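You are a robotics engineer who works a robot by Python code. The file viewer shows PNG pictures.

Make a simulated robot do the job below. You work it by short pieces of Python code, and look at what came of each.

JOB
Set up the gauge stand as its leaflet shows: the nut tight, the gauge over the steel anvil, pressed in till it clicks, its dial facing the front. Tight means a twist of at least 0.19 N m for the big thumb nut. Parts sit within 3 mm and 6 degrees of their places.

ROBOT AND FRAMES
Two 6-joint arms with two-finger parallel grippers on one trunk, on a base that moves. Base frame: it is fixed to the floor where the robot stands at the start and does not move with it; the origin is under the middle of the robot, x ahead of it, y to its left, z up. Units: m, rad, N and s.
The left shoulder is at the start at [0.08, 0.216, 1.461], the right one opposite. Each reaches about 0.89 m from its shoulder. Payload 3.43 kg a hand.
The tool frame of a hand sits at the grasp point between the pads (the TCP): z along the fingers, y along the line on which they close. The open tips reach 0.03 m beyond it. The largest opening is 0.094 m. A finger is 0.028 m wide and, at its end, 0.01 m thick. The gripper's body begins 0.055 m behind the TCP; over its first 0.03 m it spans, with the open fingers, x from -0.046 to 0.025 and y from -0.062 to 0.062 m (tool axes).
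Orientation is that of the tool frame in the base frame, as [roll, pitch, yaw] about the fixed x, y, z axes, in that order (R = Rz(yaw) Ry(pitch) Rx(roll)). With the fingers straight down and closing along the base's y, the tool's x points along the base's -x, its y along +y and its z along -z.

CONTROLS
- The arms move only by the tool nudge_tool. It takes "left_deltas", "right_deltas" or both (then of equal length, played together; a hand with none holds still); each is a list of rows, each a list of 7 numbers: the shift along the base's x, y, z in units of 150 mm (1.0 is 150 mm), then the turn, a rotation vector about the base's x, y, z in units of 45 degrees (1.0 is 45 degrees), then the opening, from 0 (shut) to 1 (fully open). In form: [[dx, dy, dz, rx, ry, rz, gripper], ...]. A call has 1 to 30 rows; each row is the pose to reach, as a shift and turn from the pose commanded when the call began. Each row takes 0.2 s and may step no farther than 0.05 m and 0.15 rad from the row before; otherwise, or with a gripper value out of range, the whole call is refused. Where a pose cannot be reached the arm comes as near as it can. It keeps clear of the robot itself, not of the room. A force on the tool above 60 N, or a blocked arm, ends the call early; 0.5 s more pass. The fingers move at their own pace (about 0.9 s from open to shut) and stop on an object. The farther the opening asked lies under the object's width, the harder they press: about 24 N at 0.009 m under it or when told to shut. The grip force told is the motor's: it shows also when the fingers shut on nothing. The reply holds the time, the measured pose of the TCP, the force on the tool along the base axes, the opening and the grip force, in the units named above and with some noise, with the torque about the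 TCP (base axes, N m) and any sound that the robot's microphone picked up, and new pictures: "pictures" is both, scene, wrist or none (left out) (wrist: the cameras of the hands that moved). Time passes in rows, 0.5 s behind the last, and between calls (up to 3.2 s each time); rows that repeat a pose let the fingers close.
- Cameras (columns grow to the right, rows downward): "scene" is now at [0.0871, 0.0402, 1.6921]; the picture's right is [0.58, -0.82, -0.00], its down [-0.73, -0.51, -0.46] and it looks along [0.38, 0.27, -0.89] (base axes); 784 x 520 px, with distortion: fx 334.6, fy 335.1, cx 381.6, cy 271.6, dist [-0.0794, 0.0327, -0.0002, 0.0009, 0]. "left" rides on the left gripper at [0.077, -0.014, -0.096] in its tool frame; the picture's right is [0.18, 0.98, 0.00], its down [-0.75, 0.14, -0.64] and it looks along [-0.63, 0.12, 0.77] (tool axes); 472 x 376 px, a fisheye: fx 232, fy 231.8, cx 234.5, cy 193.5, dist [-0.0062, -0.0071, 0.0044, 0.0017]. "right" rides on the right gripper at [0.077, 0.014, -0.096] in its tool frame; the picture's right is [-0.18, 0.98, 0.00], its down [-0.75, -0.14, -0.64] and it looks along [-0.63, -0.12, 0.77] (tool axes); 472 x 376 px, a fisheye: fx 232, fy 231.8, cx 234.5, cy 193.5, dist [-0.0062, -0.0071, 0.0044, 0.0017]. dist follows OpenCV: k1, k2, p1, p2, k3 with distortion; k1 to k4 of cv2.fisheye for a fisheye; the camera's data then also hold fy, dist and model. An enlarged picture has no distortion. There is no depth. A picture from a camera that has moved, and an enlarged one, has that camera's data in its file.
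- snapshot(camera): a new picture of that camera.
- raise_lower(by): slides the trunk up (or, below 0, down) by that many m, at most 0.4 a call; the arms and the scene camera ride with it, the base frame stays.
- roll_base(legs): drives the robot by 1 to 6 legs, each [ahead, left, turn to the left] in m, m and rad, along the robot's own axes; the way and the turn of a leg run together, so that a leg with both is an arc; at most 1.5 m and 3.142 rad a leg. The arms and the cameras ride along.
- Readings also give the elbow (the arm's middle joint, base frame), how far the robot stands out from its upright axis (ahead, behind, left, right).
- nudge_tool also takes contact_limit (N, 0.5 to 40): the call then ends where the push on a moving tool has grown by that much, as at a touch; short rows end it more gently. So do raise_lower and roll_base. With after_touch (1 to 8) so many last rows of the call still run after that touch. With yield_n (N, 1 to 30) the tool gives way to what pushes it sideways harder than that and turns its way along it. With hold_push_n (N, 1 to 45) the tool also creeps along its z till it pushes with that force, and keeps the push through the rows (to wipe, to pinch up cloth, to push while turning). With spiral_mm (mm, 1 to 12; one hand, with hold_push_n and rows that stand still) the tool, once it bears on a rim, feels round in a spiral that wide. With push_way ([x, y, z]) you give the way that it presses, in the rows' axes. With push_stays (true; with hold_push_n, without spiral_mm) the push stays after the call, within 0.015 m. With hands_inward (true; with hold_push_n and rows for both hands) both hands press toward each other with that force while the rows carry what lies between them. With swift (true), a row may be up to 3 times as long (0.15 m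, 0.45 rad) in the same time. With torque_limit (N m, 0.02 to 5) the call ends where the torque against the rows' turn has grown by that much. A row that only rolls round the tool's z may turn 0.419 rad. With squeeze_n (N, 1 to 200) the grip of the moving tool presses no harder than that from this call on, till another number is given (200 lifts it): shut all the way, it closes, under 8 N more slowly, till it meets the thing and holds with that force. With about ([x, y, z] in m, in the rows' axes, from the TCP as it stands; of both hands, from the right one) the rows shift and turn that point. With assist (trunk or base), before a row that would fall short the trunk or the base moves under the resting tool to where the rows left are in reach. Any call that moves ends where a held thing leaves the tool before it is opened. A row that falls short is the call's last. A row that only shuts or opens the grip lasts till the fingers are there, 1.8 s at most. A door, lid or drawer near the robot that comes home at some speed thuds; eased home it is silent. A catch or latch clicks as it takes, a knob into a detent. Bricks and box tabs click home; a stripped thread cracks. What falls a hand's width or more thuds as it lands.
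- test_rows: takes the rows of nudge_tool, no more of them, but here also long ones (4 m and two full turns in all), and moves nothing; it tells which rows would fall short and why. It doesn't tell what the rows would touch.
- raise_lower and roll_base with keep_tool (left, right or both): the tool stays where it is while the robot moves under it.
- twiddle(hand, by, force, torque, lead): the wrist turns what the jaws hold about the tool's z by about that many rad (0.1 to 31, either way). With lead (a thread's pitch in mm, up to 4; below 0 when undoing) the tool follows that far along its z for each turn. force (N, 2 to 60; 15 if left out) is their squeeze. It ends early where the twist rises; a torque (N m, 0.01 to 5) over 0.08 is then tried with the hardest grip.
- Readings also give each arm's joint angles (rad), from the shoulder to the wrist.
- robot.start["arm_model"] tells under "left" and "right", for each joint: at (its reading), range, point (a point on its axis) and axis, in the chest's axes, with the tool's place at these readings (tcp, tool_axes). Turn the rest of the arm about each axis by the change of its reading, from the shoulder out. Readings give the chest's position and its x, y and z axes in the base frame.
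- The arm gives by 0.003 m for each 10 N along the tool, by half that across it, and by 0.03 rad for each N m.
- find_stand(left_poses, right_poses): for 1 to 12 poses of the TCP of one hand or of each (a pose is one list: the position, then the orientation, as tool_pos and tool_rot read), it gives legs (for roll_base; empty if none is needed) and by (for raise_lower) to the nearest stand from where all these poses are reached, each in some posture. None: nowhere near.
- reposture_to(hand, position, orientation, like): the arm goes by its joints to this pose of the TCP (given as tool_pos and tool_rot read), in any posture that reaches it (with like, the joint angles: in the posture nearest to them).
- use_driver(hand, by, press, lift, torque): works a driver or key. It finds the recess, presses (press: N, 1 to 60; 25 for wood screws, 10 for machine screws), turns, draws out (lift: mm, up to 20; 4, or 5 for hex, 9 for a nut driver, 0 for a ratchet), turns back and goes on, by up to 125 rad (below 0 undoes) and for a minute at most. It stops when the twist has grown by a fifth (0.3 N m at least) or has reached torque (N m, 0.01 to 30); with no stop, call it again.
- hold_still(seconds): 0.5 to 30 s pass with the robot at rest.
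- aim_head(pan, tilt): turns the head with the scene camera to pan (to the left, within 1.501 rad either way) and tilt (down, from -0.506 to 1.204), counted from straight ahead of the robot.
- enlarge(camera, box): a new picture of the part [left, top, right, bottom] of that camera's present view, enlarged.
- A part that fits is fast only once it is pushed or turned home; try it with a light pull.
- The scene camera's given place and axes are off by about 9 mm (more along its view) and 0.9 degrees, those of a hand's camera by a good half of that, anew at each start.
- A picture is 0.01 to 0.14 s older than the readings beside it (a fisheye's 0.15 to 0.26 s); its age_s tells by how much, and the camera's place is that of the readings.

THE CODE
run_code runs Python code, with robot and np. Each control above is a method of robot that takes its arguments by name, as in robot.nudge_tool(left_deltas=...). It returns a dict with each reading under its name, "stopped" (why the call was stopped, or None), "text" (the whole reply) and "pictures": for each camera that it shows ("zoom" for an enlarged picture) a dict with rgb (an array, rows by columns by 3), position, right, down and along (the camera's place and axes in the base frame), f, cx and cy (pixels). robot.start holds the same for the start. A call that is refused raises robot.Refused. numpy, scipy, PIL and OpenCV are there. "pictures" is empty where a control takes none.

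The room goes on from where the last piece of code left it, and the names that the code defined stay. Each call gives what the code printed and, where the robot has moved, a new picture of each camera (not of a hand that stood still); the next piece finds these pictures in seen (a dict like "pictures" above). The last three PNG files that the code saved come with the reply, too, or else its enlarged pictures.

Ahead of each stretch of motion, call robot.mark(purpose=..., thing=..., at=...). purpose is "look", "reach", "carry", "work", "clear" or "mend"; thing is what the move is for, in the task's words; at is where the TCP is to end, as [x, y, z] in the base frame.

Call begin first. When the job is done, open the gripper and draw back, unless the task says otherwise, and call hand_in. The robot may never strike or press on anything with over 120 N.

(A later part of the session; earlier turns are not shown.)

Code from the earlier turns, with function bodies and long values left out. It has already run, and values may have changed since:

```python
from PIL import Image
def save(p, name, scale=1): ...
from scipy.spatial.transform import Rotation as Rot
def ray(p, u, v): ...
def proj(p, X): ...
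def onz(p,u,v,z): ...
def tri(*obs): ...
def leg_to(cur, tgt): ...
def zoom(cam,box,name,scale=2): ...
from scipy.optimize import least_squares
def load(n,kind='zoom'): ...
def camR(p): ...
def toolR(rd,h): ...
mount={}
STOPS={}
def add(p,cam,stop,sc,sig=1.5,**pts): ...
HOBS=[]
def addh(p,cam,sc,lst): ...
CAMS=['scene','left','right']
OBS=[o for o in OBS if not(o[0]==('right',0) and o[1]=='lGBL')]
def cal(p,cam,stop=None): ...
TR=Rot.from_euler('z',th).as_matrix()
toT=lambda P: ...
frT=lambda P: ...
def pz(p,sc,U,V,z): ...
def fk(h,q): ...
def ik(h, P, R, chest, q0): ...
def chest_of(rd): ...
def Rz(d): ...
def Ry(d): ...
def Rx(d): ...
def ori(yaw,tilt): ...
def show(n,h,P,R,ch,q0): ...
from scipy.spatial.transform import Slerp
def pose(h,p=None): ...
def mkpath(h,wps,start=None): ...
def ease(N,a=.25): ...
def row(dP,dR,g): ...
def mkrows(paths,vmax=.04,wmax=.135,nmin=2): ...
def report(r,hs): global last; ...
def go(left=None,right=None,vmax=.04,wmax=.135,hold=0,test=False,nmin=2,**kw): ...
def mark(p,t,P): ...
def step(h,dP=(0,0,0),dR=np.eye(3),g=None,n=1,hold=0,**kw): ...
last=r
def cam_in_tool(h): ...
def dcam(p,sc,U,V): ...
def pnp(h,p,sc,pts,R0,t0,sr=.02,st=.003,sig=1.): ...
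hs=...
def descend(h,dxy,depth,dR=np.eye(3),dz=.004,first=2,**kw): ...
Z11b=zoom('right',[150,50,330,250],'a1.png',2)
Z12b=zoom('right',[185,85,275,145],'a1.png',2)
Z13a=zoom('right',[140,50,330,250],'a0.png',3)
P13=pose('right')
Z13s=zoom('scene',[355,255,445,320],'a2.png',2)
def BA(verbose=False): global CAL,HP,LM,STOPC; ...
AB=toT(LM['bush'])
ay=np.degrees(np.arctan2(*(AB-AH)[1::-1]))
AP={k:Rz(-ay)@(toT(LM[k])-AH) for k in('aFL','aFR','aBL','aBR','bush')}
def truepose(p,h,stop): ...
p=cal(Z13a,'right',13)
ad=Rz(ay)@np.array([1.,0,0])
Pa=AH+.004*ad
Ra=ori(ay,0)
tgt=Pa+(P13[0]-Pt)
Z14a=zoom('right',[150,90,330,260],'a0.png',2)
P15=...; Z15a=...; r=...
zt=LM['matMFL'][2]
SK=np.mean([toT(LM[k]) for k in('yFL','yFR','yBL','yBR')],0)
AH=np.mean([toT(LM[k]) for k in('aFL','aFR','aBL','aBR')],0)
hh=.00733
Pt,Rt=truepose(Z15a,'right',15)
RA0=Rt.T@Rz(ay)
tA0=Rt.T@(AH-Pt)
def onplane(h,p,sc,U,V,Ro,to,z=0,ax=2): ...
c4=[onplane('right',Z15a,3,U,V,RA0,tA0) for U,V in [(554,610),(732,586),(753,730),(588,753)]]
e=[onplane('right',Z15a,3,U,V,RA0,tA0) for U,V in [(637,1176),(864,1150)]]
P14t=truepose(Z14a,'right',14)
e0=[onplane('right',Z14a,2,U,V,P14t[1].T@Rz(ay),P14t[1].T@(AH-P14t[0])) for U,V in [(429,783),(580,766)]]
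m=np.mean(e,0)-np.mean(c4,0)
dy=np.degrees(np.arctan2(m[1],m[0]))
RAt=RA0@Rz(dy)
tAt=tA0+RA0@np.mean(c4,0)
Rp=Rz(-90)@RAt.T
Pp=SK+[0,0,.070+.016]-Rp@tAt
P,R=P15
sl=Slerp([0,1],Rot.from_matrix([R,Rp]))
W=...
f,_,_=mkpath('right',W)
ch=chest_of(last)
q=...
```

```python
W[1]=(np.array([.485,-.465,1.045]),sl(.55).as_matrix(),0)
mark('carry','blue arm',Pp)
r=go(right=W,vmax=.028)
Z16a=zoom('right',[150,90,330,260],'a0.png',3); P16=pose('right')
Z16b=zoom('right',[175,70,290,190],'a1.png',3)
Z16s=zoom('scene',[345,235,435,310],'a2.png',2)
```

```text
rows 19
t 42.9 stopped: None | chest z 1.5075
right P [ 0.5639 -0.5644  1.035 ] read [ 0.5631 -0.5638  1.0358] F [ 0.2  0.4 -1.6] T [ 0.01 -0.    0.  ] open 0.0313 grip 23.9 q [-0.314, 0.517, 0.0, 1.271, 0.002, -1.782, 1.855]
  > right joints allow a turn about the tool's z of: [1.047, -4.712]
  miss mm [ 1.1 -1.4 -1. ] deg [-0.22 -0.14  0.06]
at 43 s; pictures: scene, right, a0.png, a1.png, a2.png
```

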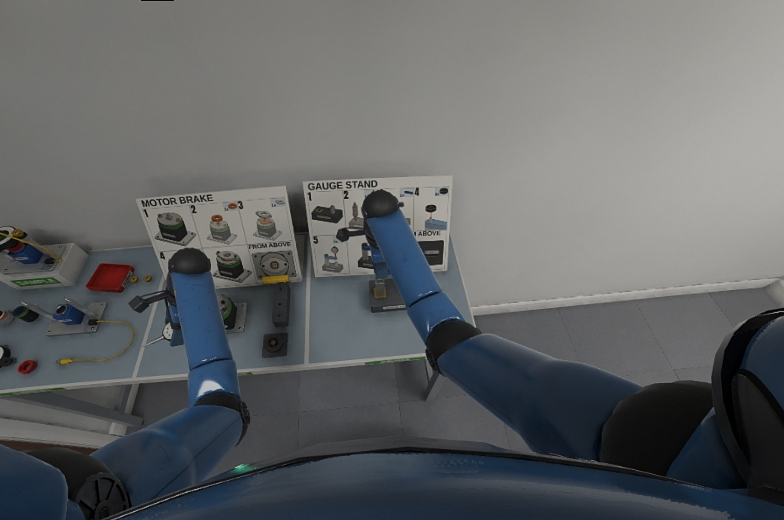

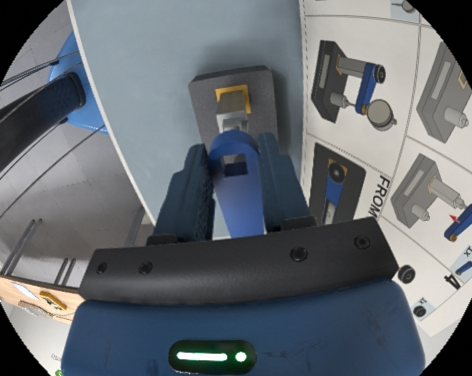

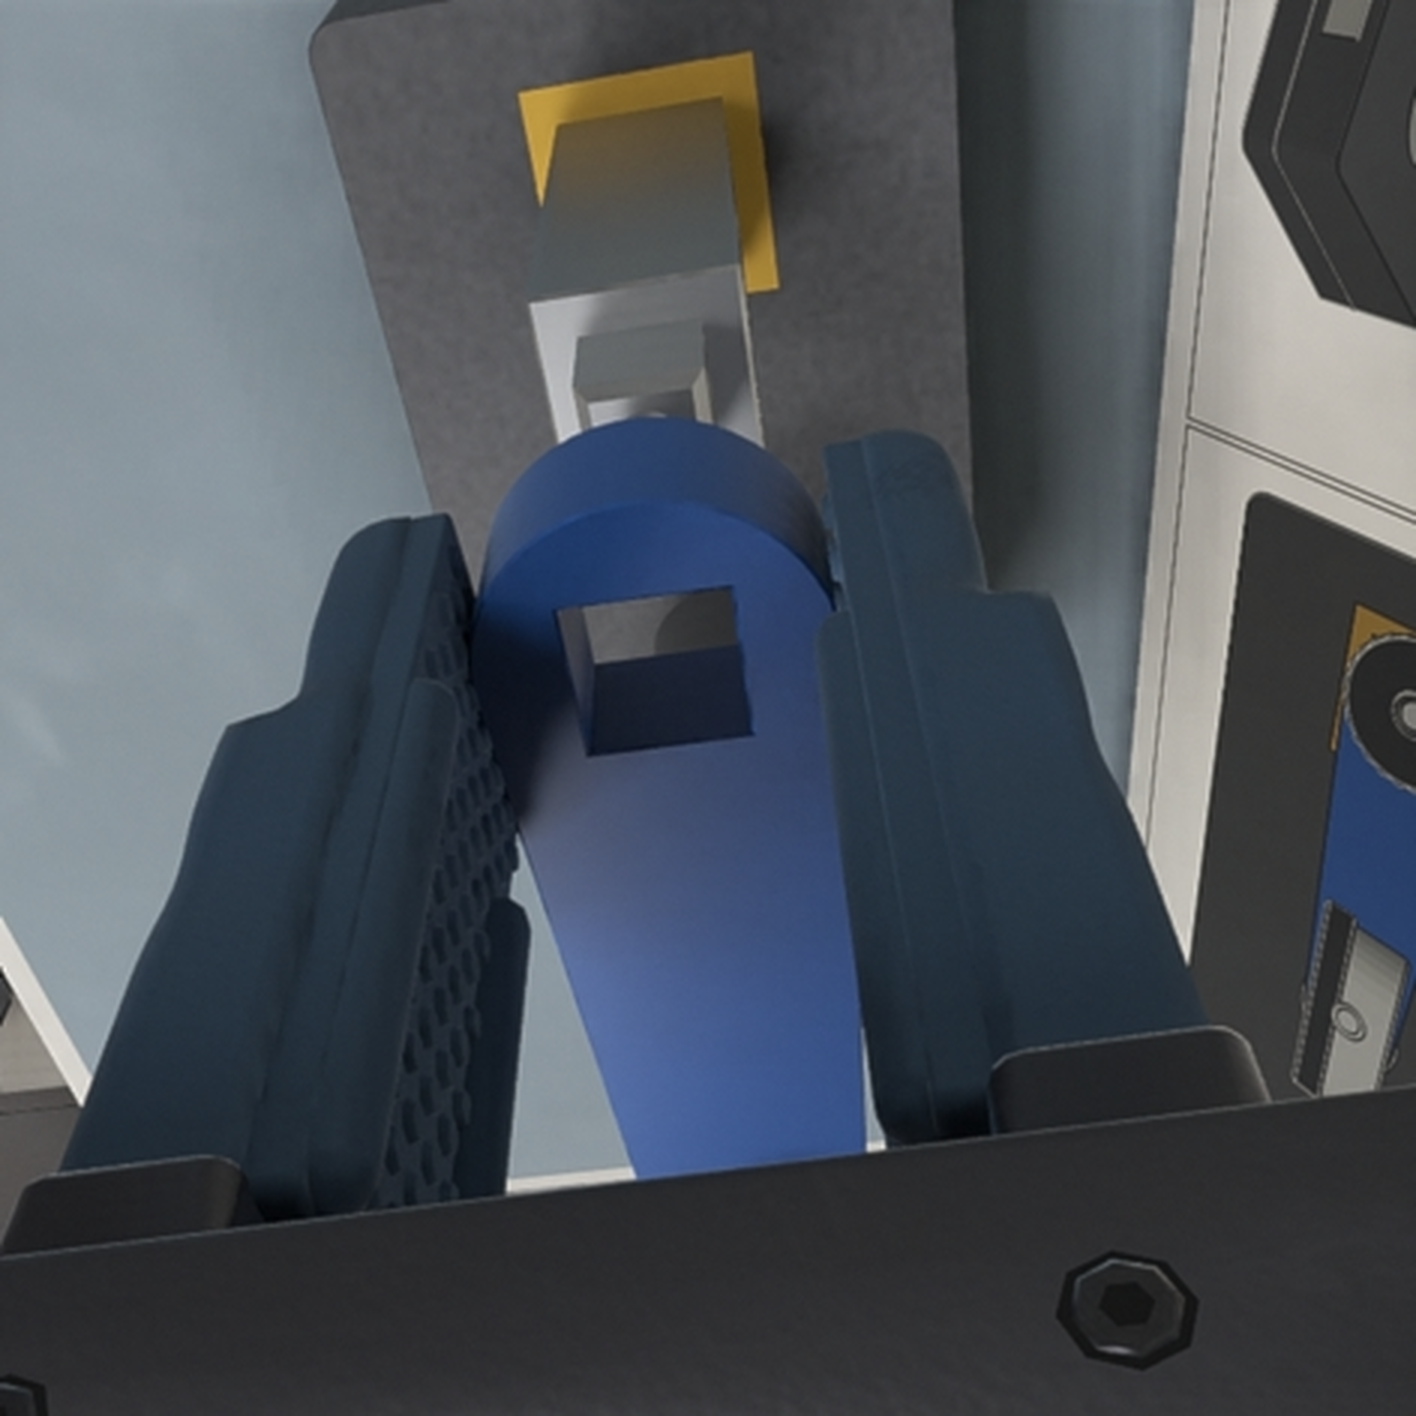

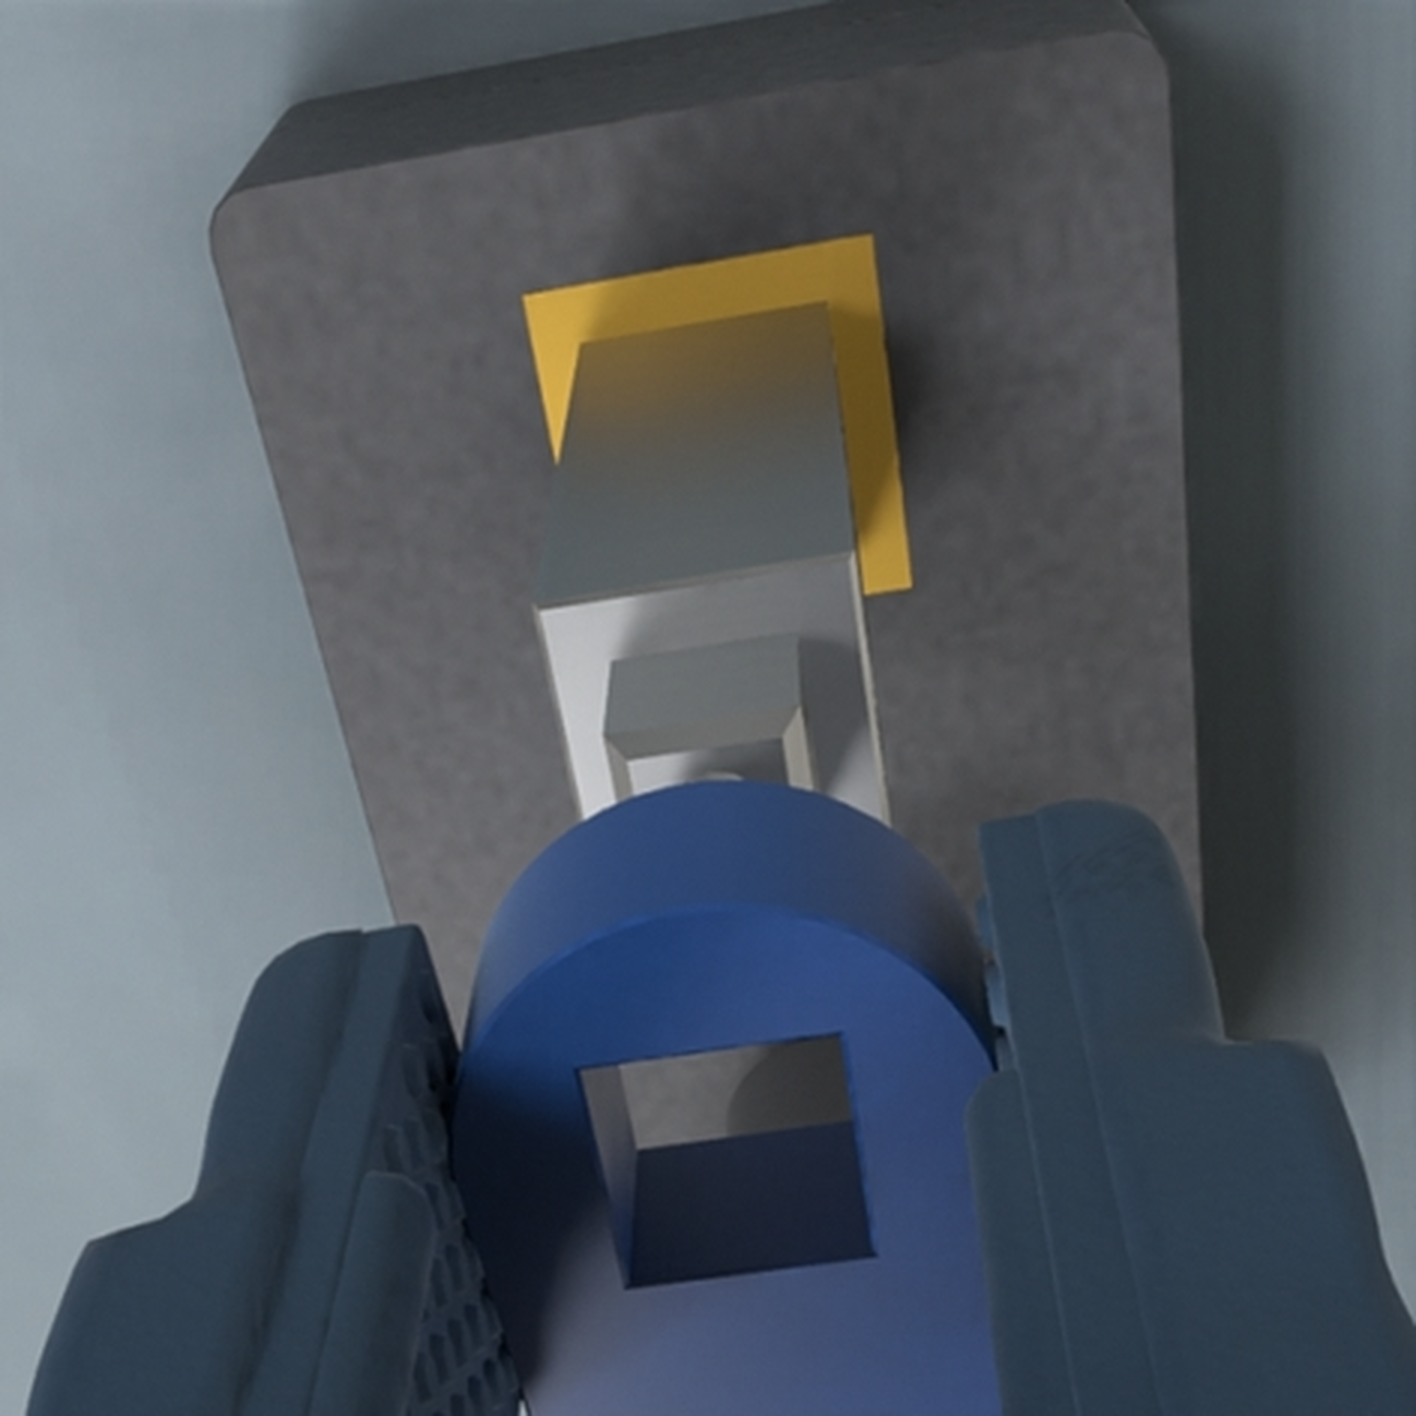

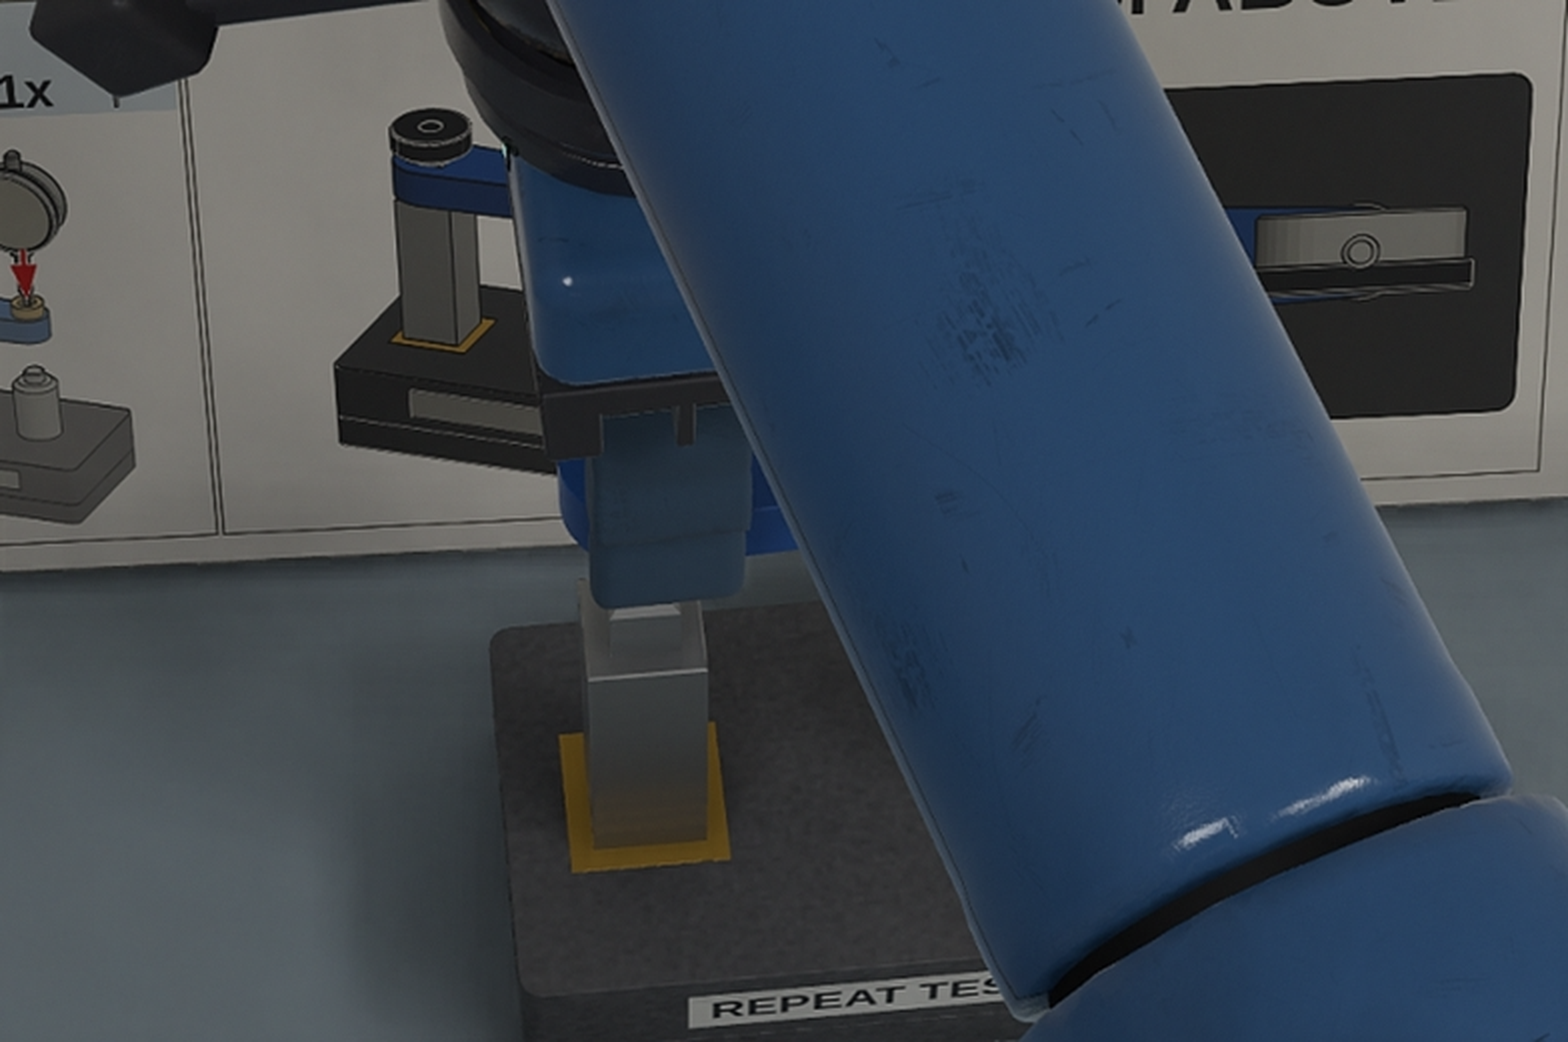

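```python
P,R=P16
pts=[((-hs,hs,0),(522,296)),((hs,hs,0),(873,234)),((hs,-hs,0),(912,588)),((-.012,.012,.0004),(580,345)),((.012,.012,.0004),(827,302)),
     ((-.012,.012,.0696),(533,603)),((.012,.012,.0696),(855,549)),((-.007,.007,.07),(612,661)),((.007,.007,.07),(798,632)),((-.007,.007,.0838),(604,738)),((.007,.007,.0838),(803,706))]
Rs,ts=pnp('right',Z16b,3,pts,R.T,R.T@(SK-P),sr=.0015,st=.001,sig=1.5)
print('socket seen',P+R@ts,Rot.from_matrix(R@Rs).as_rotvec(degrees=True))
c4=[onplane('right',Z16a,3,U,V,RAt,tAt) for U,V in [(554,610),(734,586),(754,733),(587,756)]]; print(np.mean(c4,0))
tAt=tAt+RAt@np.mean(c4,0)
hole=Rs.T@(tAt+RAt@[0,0,-.016]-ts); print('hole bottom in socket frame',hole,'rot',Rot.from_matrix(Rs.T@RAt@Rz(90)).as_rotvec(degrees=True))
add(Z16b,'right',16,3,yFL=(522,296),yBL=(873,234),yBR=(912,588))
```

```text
pnp dt mm [-1.33  0.48  1.56] drot deg [-0.05  0.01 -0.05] res 1.64
socket seen [ 0.5634 -0.562   0.8874] [ 0.0094 -0.0527  0.0475]
[0.0002 0.     0.    ]
hole bottom in socket frame [ 0.0008 -0.0004  0.1135] rot [-0.2287 -0.0903  0.0169]
at 43 s; pictures: none, as the robot has not moved
```

```python
mark('carry','blue arm',P+[-.0008,.0004,-.0435])
r=descend('right',(-.0008,.0004),.0465,dz=.004,contact_limit=9)
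Z17b=zoom('right',[175,70,290,190],'a1.png',3); P17=pose('right')
Z17s=zoom('scene',[345,235,435,310],'a2.png',1.5)
```

```text
t 45.6 stopped: stopped in row 11 (right hand): the force on the tool changed by as much as was asked; the commanded pose now lies on the row's line, as far along as the tool got | chest z 1.5075
right P [ 0.5632 -0.5647  1.0045] read [ 0.5622 -0.5613  1.0042] F [-0.  -1.4 -0.1] T [ 0.02  0.01 -0.01] open 0.0313 grip 23.8 q [-0.316, 0.511, 0.0, 1.178, 0.002, -1.686, 1.855]
  > right joints allow a turn about the tool's z of: [1.047, -4.712]
  > stopped in row 11 (right hand): the force on the tool changed by as much as was asked; the commanded pose now lies on the row's line, as far along as the tool got
at 46 s; pictures: scene, right, a1.png, a2.png
```

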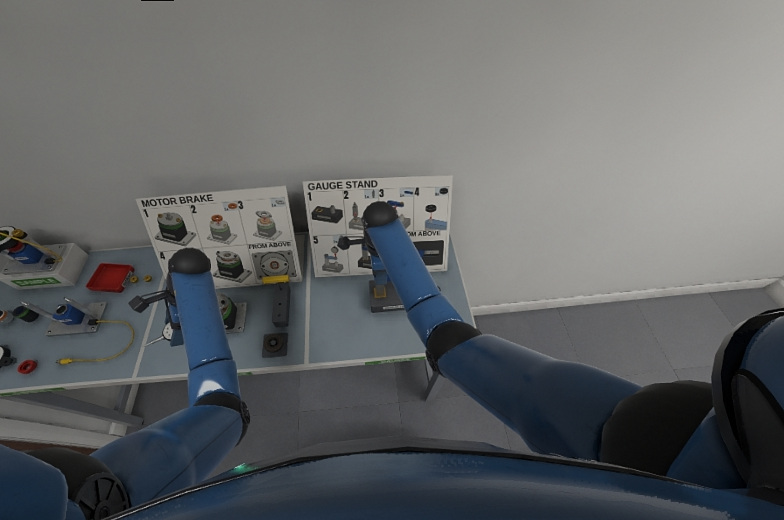

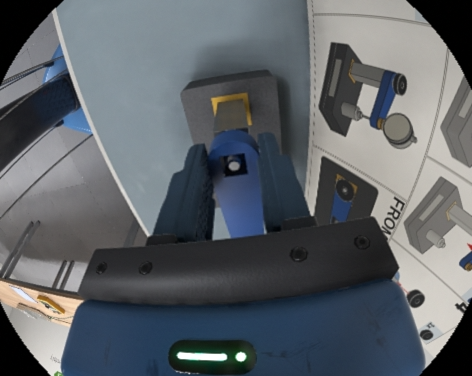

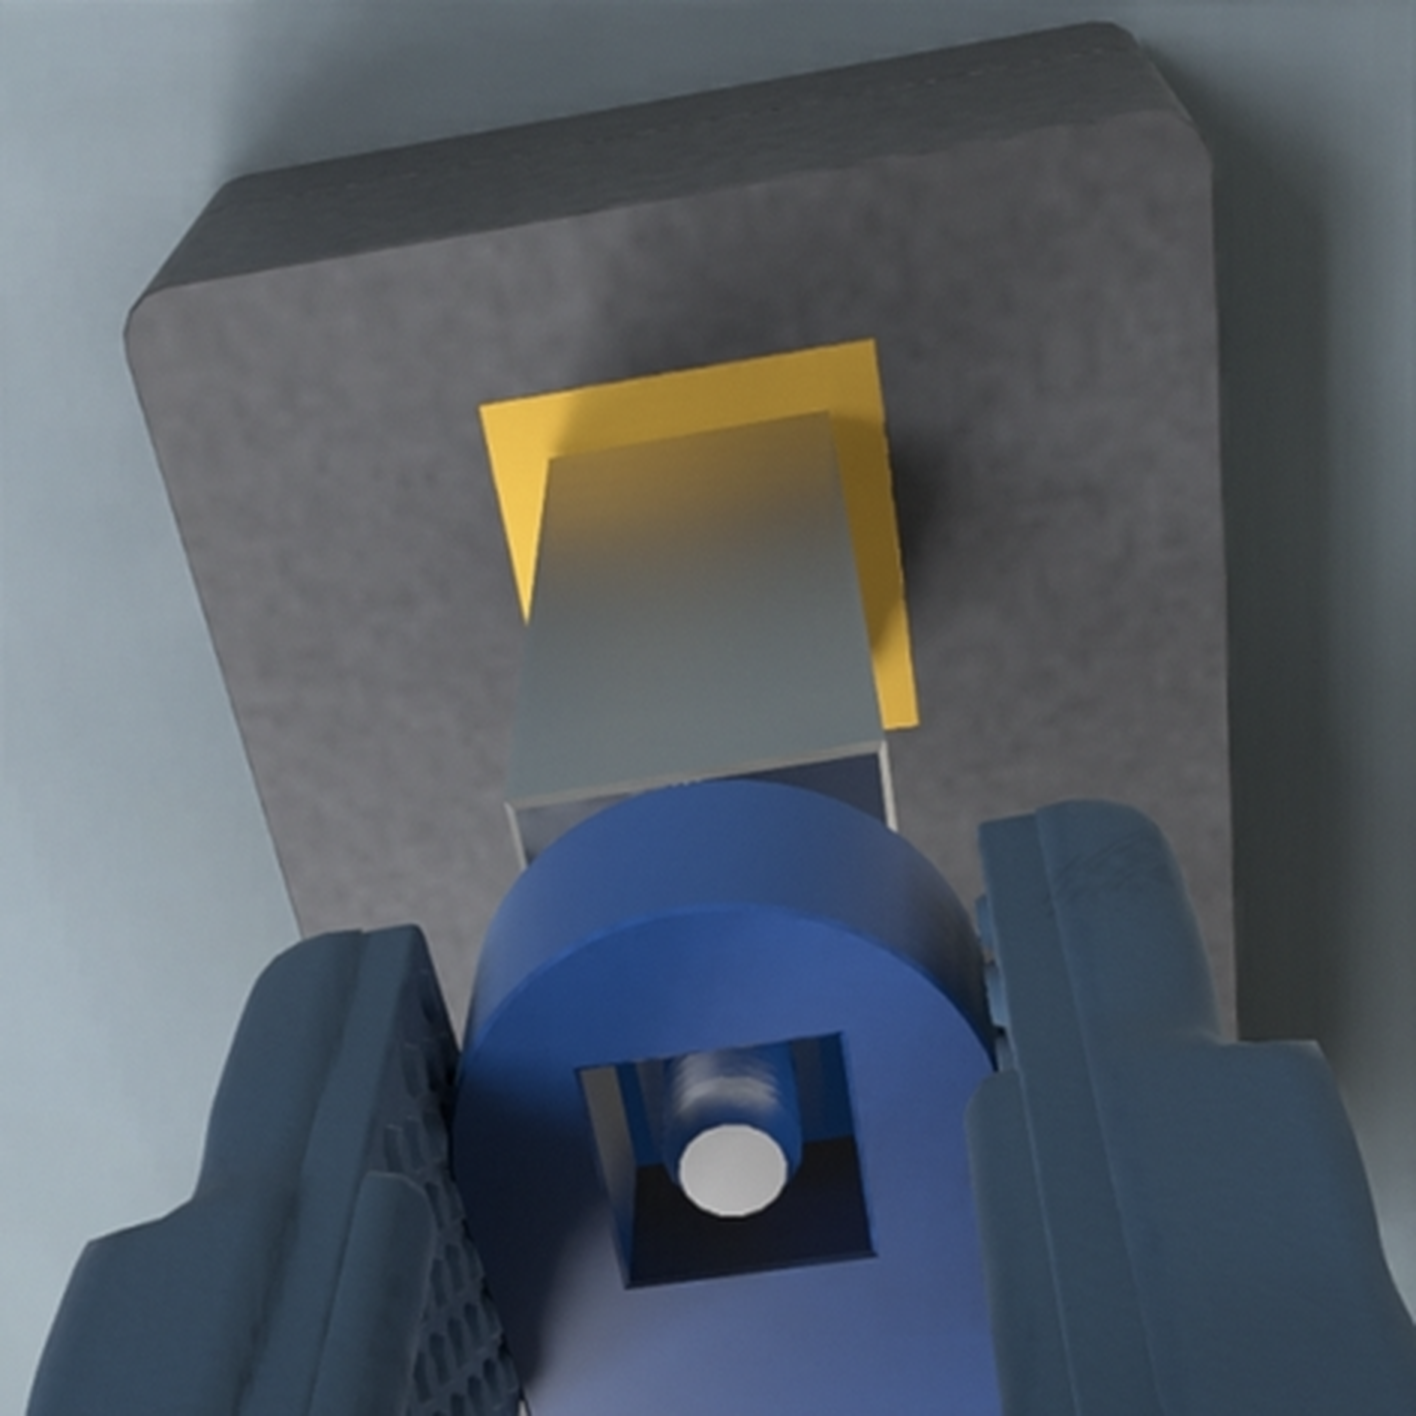

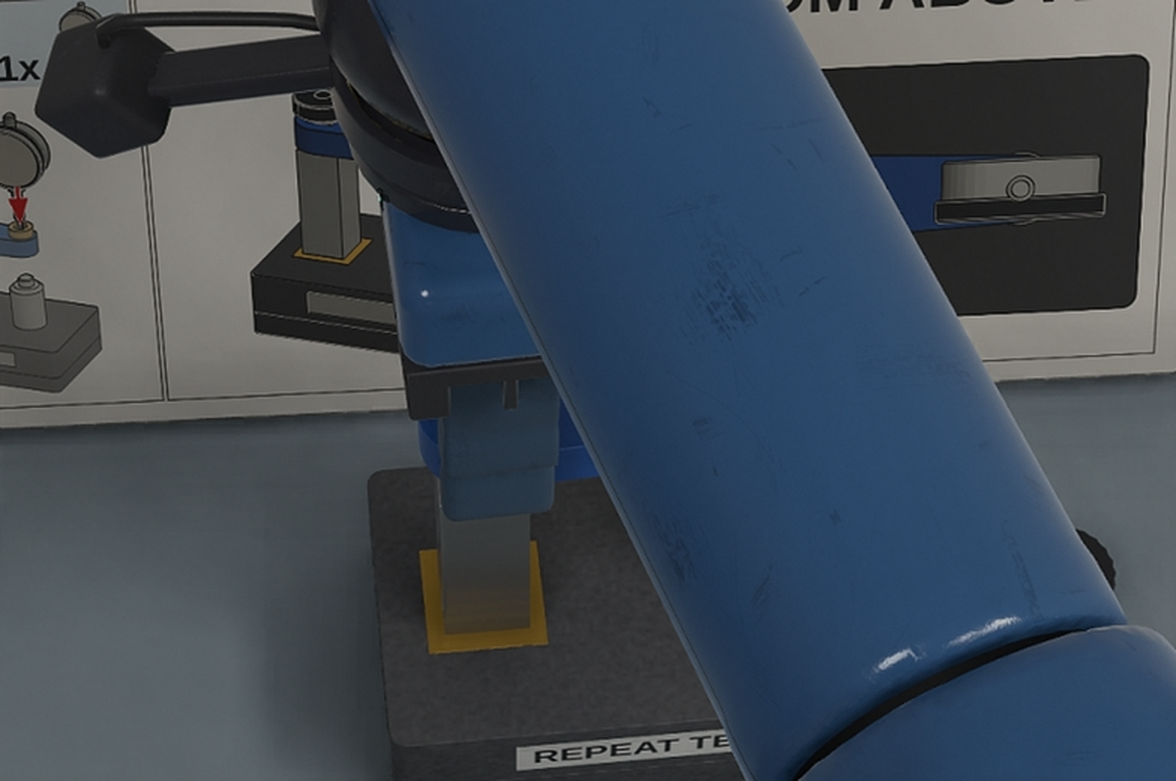

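```python
P,R=P17
pts=[((-hs,hs,0),(479,406)),((hs,hs,0),(875,338)),((hs,-hs,0),(919,725))]
cpts=[((-.012,.012,.0004),(549,459)),((.012,.012,.0004),(828,410)),((-.012,.012,.0696),(504,802)),((.012,.012,.0696),(886,739))]
Rs,ts=pnp('right',Z17b,3,pts+cpts,R.T,R.T@(SK-P),sr=.0015,st=.001,sig=1.5)
print('socket seen',P+R@ts,Rot.from_matrix(R@Rs).as_rotvec(degrees=True))
hole=Rs.T@(tAt+RAt@[0,0,-.016]-ts); print('hole bottom in socket frame',hole,'rot',Rot.from_matrix(Rs.T@RAt@Rz(90)).as_rotvec(degrees=True))
for (X,(U,V)) in pts+cpts: print(X,onplane('right',Z17b,3,U,V,Rs,ts,X[2]))
for z in (.097,.098,.099,.1): print('stud',onplane('right',Z17b,3,733,1170,Rs,ts,z))
print('hole far bottom corner in arm frame',onplane('right',Z16b,3,636,1150,RAt,tAt,-.016),onplane('right',Z16b,3,850,1122,RAt,tAt,-.016))
print('far dark edge in socket frame',onplane('right',Z17b,3,640,1167,Rs,ts,.0853),onplane('right',Z17b,3,850,1137,Rs,ts,.0853))
Z17c=zoom('right',[213,143,258,185],'a1.png',3)
im=np.asarray(Z17c['rgb']).astype(float)/255; Image.fromarray((im**.5*255).astype(np.uint8)).resize((1416,1416),Image.LANCZOS).save('a1.png')
```

```text
pnp dt mm [-2.43 -1.13 -0.45] drot deg [0.66 0.01 0.03] res 4.83
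socket seen [ 0.5618 -0.5631  0.8894] [-0.0098  0.66   -0.0288]
hole bottom in socket frame [0.0007 0.0003 0.081 ] rot [-0.3348 -0.8319 -0.0173]
(np.float64(-0.01680791002684391), np.float64(0.01680791002684391), 0) [-0.0172  0.0169  0.    ]
(np.float64(0.01680791002684391), np.float64(0.01680791002684391), 0) [0.0165 0.0169 0.    ]
(np.float64(0.01680791002684391), np.float64(-0.01680791002684391), 0) [ 0.0164 -0.0169  0.    ]
(-0.012, 0.012, 0.0004) [-0.0122  0.0119  0.0004]
(0.012, 0.012, 0.0004) [0.0118 0.012  0.0004]
(-0.012, 0.012, 0.0696) [-0.0118  0.0119  0.0696]
(0.012, 0.012, 0.0696) [0.0125 0.0121 0.0696]
stud [ 0.0006 -0.0001  0.097 ]
stud [0.0006 0.0006 0.098 ]
stud [0.0007 0.0012 0.099 ]
stud [0.0008 0.0019 0.1   ]
hole far bottom corner in arm frame [ 0.008  -0.0075 -0.016 ] [ 0.0081  0.0064 -0.016 ]
far dark edge in socket frame [-0.0062 -0.0063  0.0853] [ 0.007  -0.0063  0.0853]
at 46 s; pictures: a1.png
```

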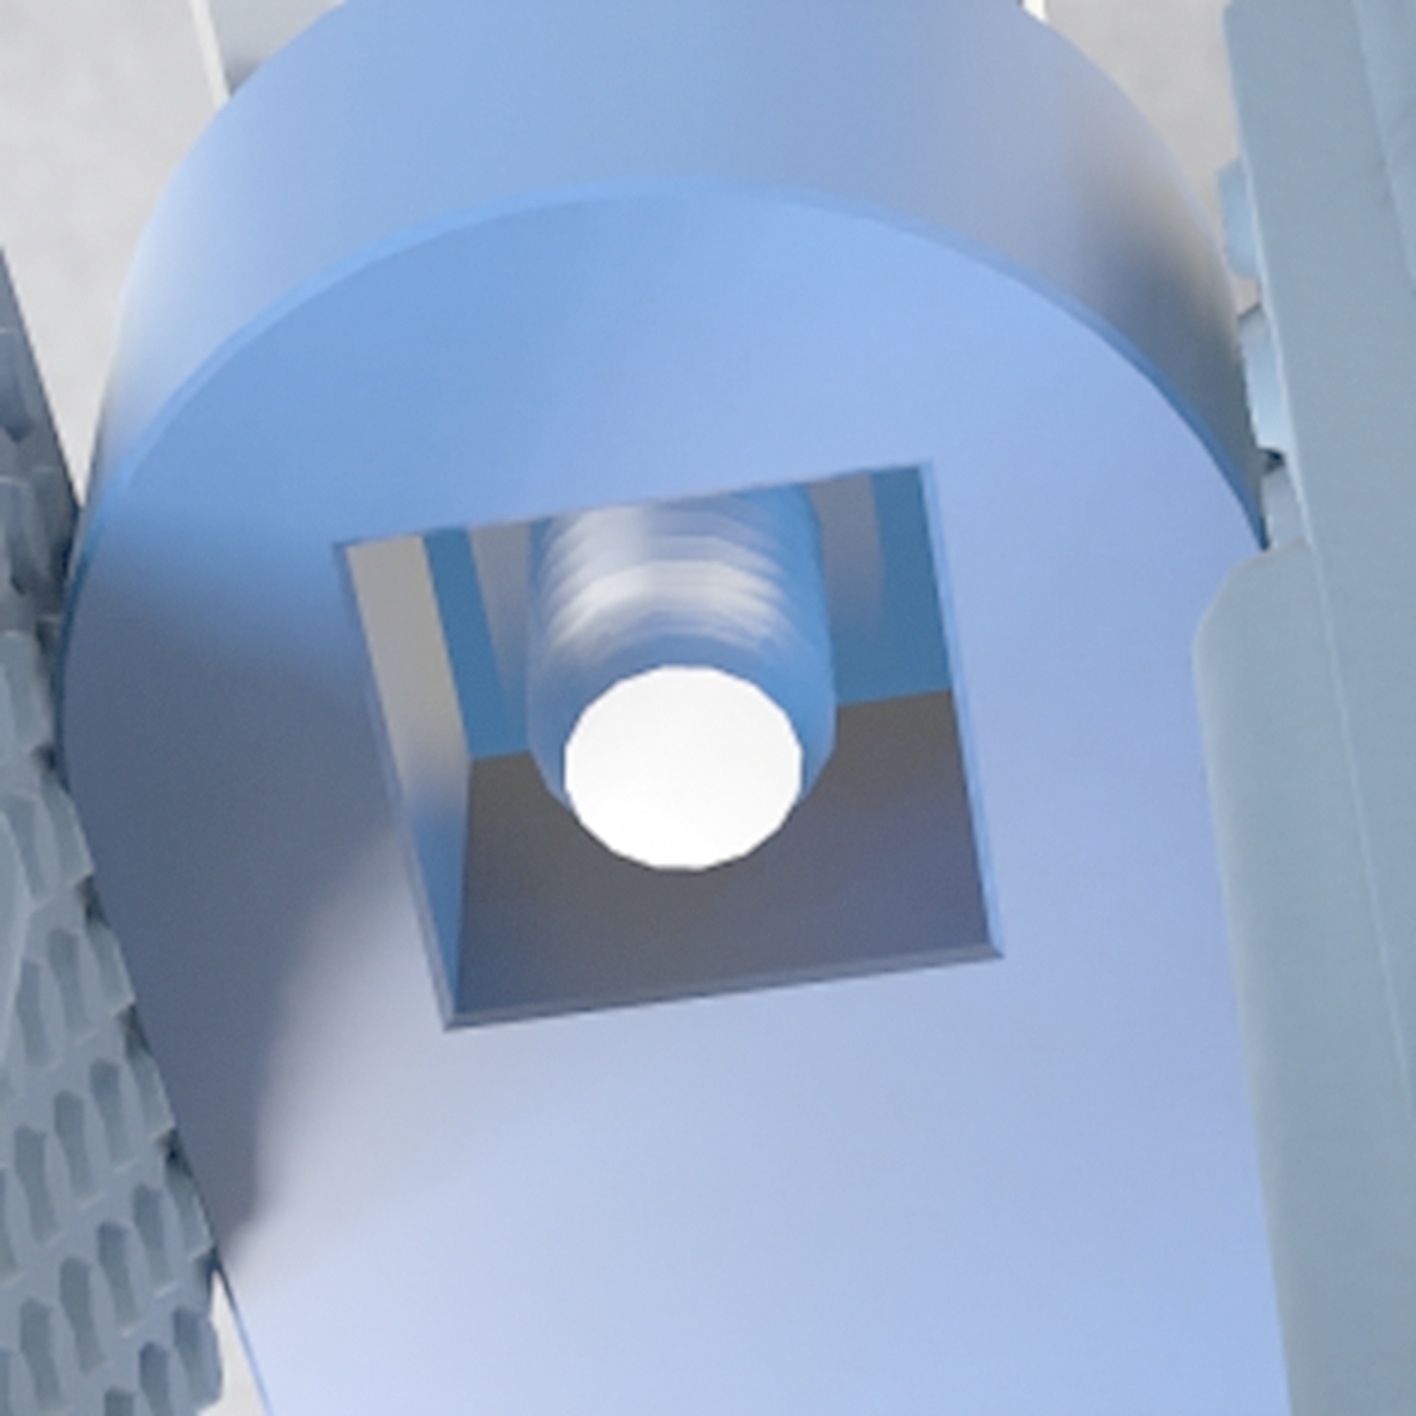

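```python
Rs,ts=pnp('right',Z17b,3,pts,R.T,R.T@(SK-P),sr=.001,st=.002,sig=1.5)
print('socket seen',P+R@ts)
Rk,tk=pnp('right',Z17b,3,cpts+[((0,0,.0975),(733,1170))],Rs,ts,sr=.01,st=.0003,sig=1.5)
print('column rot',Rot.from_matrix(R@Rk).as_rotvec(degrees=True),'top in socket',Rs.T@(tk+Rk@[0,0,.083]-ts))
print('hole in socket',Rs.T@(tAt+RAt@[0,0,-.016]-ts),'hole in column',Rk.T@(tAt+RAt@[0,0,-.016]-tk),Rot.from_matrix(Rk.T@RAt@Rz(90)).as_rotvec(degrees=True))
ch=chest_of(last); print(ch[0]+ch[1]@fk('right',last['right_joint angles'])[0], ch[0]+ch[1]@fk('right',[-0.314, 0.517, 0.0, 1.271, 0.002, -1.782, 1.855])[0])
```

```text
pnp dt mm [-2.26 -1.48 -0.77] drot deg [-0. -0.  0.] res 0.29
socket seen [ 0.5614 -0.563   0.8897]
pnp dt mm [-0.2   0.21  0.02] drot deg [ 1.11 -0.18 -0.08] res 1.12
column rot [-0.2131  1.1065  0.0789] top in socket [0.0018 0.0001 0.083 ]
hole in socket [0.002  0.0001 0.0807] hole in column [0.0002 0.     0.0807] [-0.1315 -1.2781 -0.1267]
[ 0.5625 -0.5628  1.0053] [ 0.5635 -0.5635  1.0382]
at 46 s; pictures: none, as the robot has not moved
```

```python
mark('work','blue arm',P+[-.0018,0,-.011])
r=descend('right',(-.0018,-.0002),.016,dz=.0016,first=2,contact_limit=16)
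Z18b=zoom('right',[175,70,290,190],'a1.png',3); P18=pose('right')
Z18s=zoom('scene',[345,235,435,310],'a2.png',1.5)
```

```text
t 47.9 stopped: None | chest z 1.5065
right P [ 0.5613 -0.564   0.9937] read [ 0.5604 -0.562   0.9913] F [ 1.1 -0.1  7.7] T [0.11 0.04 0.01] open 0.0313 grip 23.9 q [-0.314, 0.506, 0.0, 1.152, 0.003, -1.649, 1.854]
  > right joints allow a turn about the tool's z of: [1.047, -4.712]
at 48 s; pictures: scene, right, a1.png, a2.png
```

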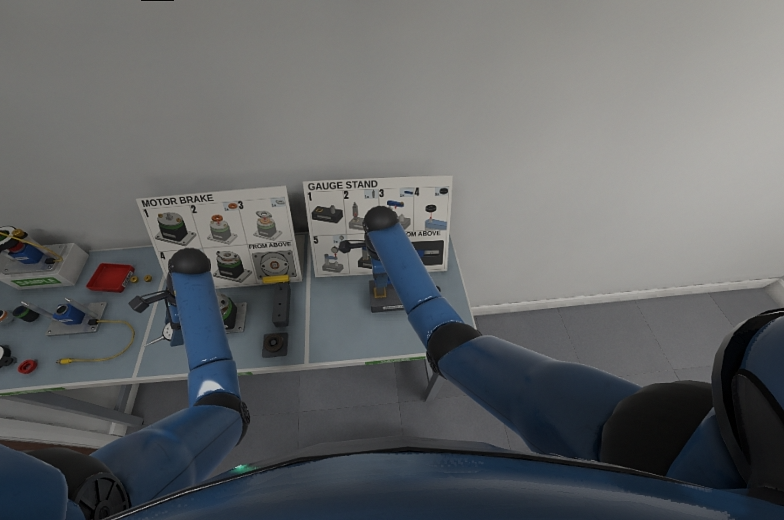

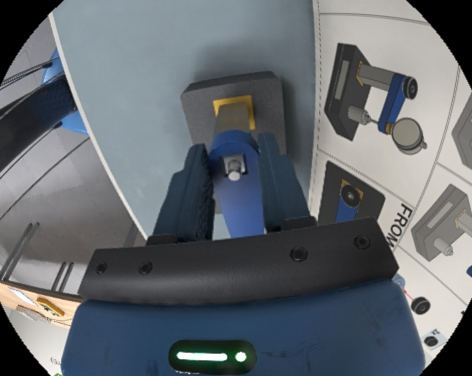

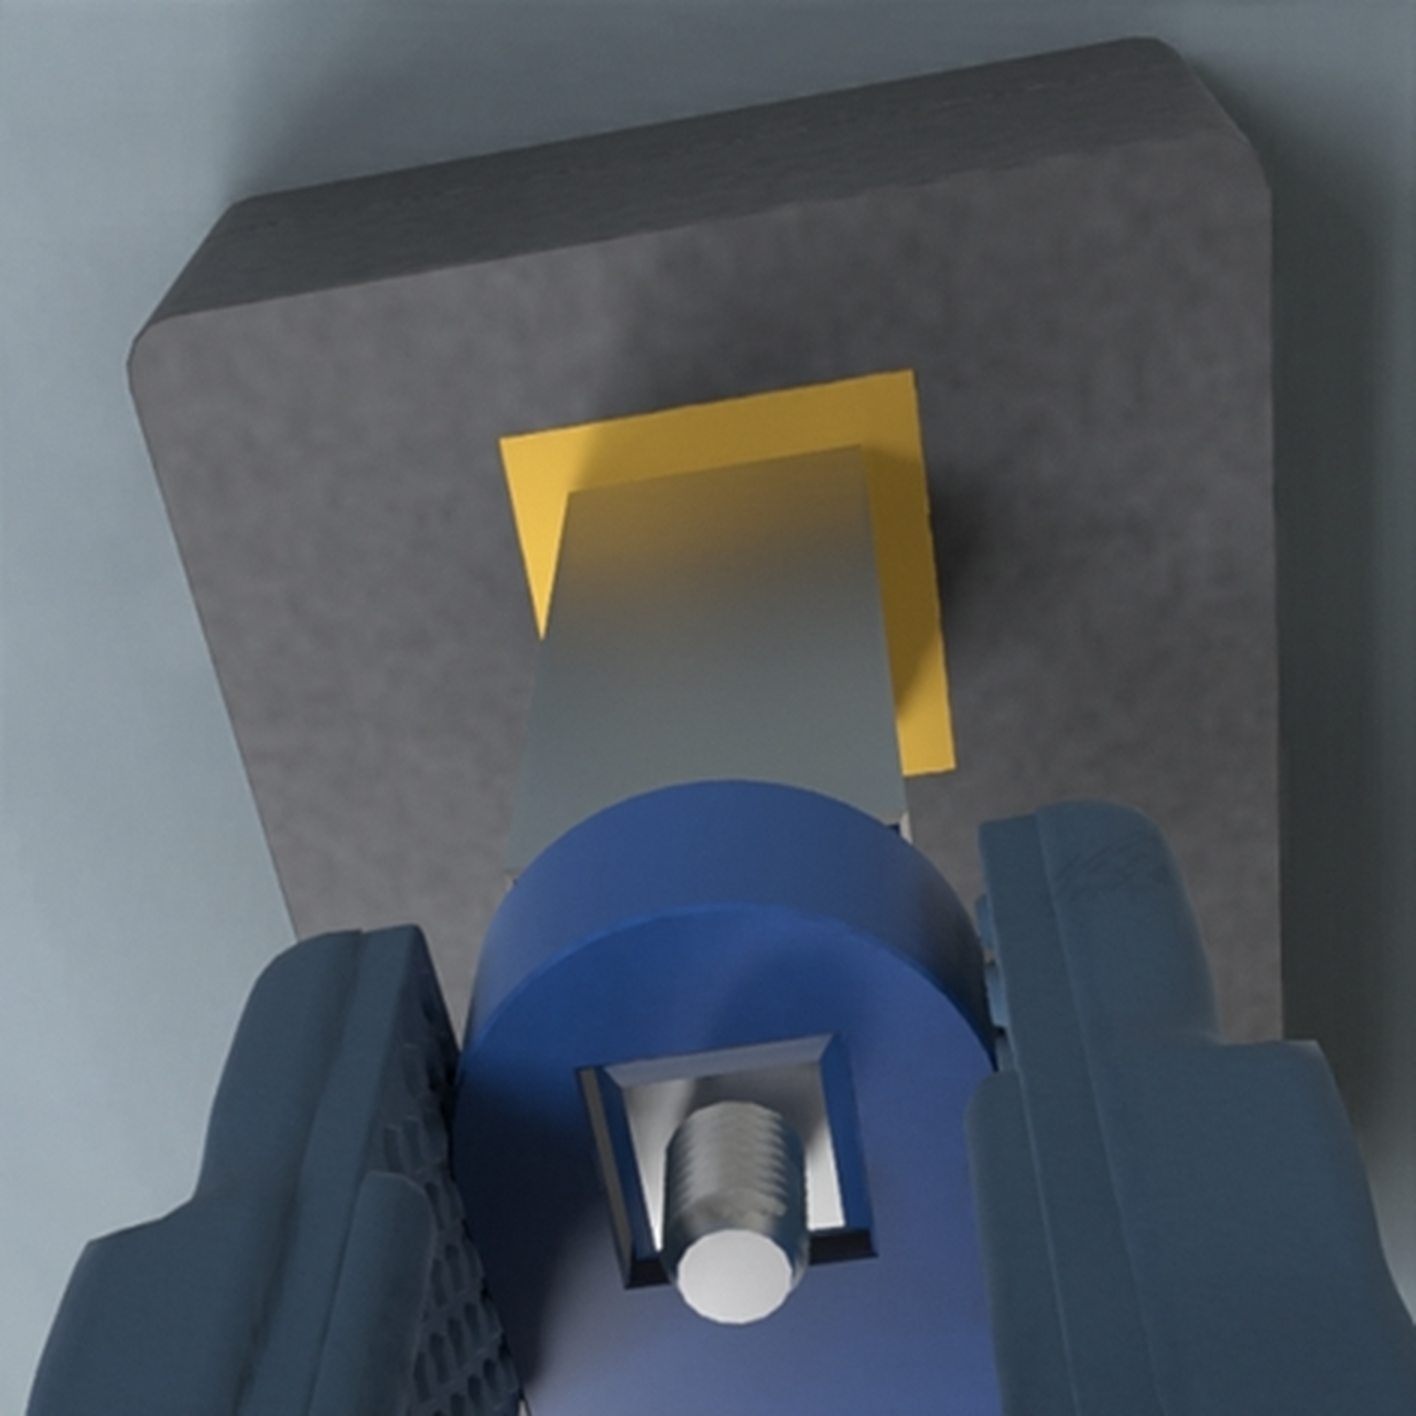

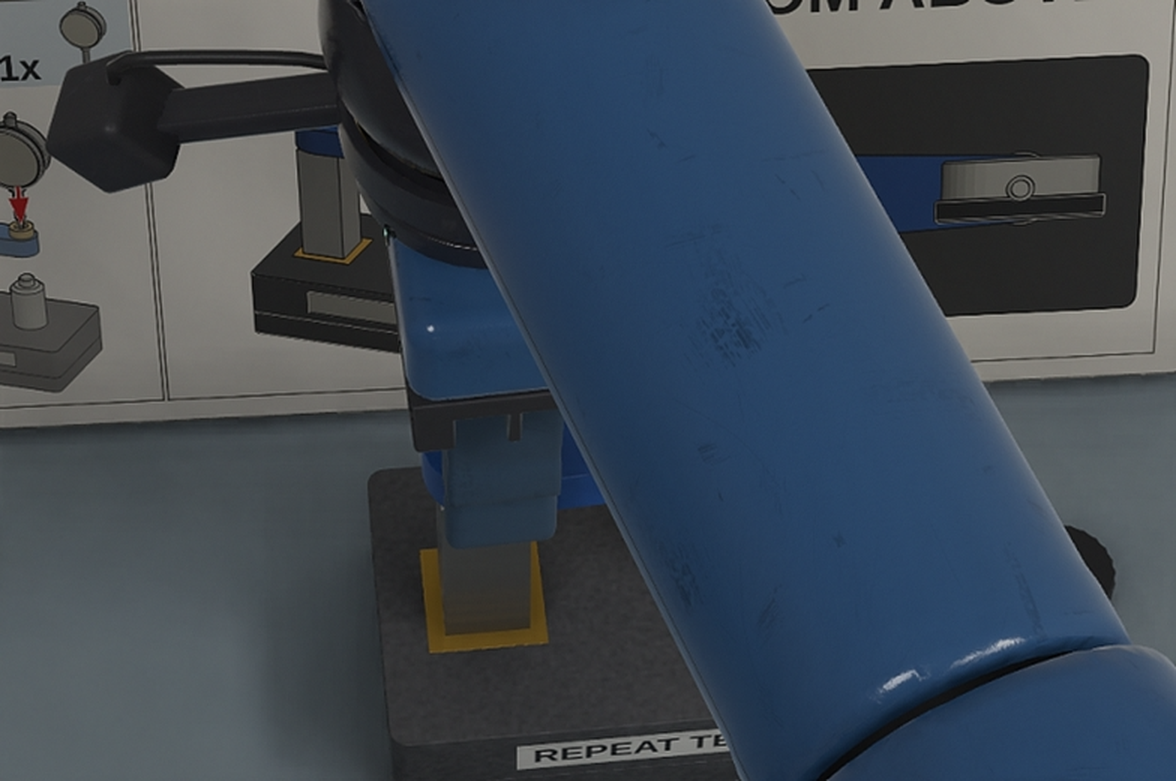

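```python
P,R=P18
pts=[((-hs,hs,0),(499,439)),((hs,hs,0),(914,369)),((hs,-hs,0),(956,769))]
Rs,ts=pnp('right',Z18b,3,pts,R.T,R.T@(SK-P),sr=.001,st=.002,sig=1.5)
hb=Rs.T@(tAt+RAt@[0,0,-.016]-ts); print('socket seen',P+R@ts,'arm bottom',hb)
add(Z17b,'right',17,3,yFL=(479,406),yBL=(875,338),yBR=(919,725)); add(Z18b,'right',18,3,yFL=(499,439),yBL=(914,369),yBR=(956,769))
print('base right edge',toT(pz(cal(Z13s,'scene',13),2,1106,545,SK[2])))
assert hb[2]<.0715
NUT=toT(LM['nut']); Pn=np.array([NUT[0],NUT[1],.884]); Rn=ori(45,0)
W=[(P+[0,-.003,.042],ori(-80,0),.52),(np.array([.567,-.70,1.035]),ori(10,0),.52),(Pn+[0,0,.10],ori(40,0),.52),(Pn+[0,0,.04],Rn,.52)]
f,_,_=mkpath('right',W)
for s in np.linspace(0,1,11): print(f(s)[0])
go(right=W+[(Pn,Rn,.52)],test=True)
mark('clear','blue arm',W[0][0])
r=step('right',(0,0,.002),g=.52,hold=1)
mark('reach','thumb nut',Pn)
r=go(right=W,vmax=.03)
Z19a=zoom('right',[185,80,285,180],'a0.png',3); P19=pose('right')
Z19s=zoom('scene',[355,245,445,315],'a2.png',2)
```

```text
pnp dt mm [-1.14 -0.57 -0.92] drot deg [ 0. -0. -0.] res 0.08
socket seen [ 0.5623 -0.5618  0.8898] arm bottom [-0.0007 -0.0002  0.0697]
base right edge [ 0.5622 -0.6807  0.8889]
[ 0.5613 -0.564   0.9937]
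[ 0.5614 -0.5708  1.0357]
[ 0.5618 -0.5854  1.0357]
[ 0.5626 -0.6061  1.0356]
[ 0.5637 -0.6302  1.0355]
[ 0.5649 -0.6553  1.0354]
[ 0.566  -0.679   1.0352]
[ 0.5669 -0.6986  1.035 ]
[ 0.5679 -0.7167  1.0243]
[ 0.5686 -0.7298  0.9939]
[ 0.5687 -0.7306  0.924 ]
rows 26
every row is in reach
t 48.8 stopped: None | chest z 1.5064
right P [ 0.5613 -0.5644  0.9918] read [ 0.5605 -0.5626  0.9902] F [-0.1 -0.1  0.4] T [ 0.03  0.01 -0.01] open 0.0491 grip 0.0 q [-0.314, 0.501, 0.0, 1.154, 0.003, -1.648, 1.854]
  > right joints allow a turn about the tool's z of: [1.047, -4.712]
rows 24
t 54.0 stopped: None | chest z 1.5045
right P [ 0.5685 -0.7288  0.9243] read [ 0.5683 -0.7288  0.9226] F [ 0.1 -0.9 -0.4] T [0.02 0.03 0.  ] open 0.0491 grip 0.1 q [0.002, 0.471, 0.0, 0.991, -0.002, -1.463, -0.78]
  > right joints allow a turn about the tool's z of: [3.665, -2.094]
  miss mm [-0.1  1.7  0.3] deg [-0.02  0.01 -0.32]
at 54 s; pictures: scene, right, a0.png, a2.png
```

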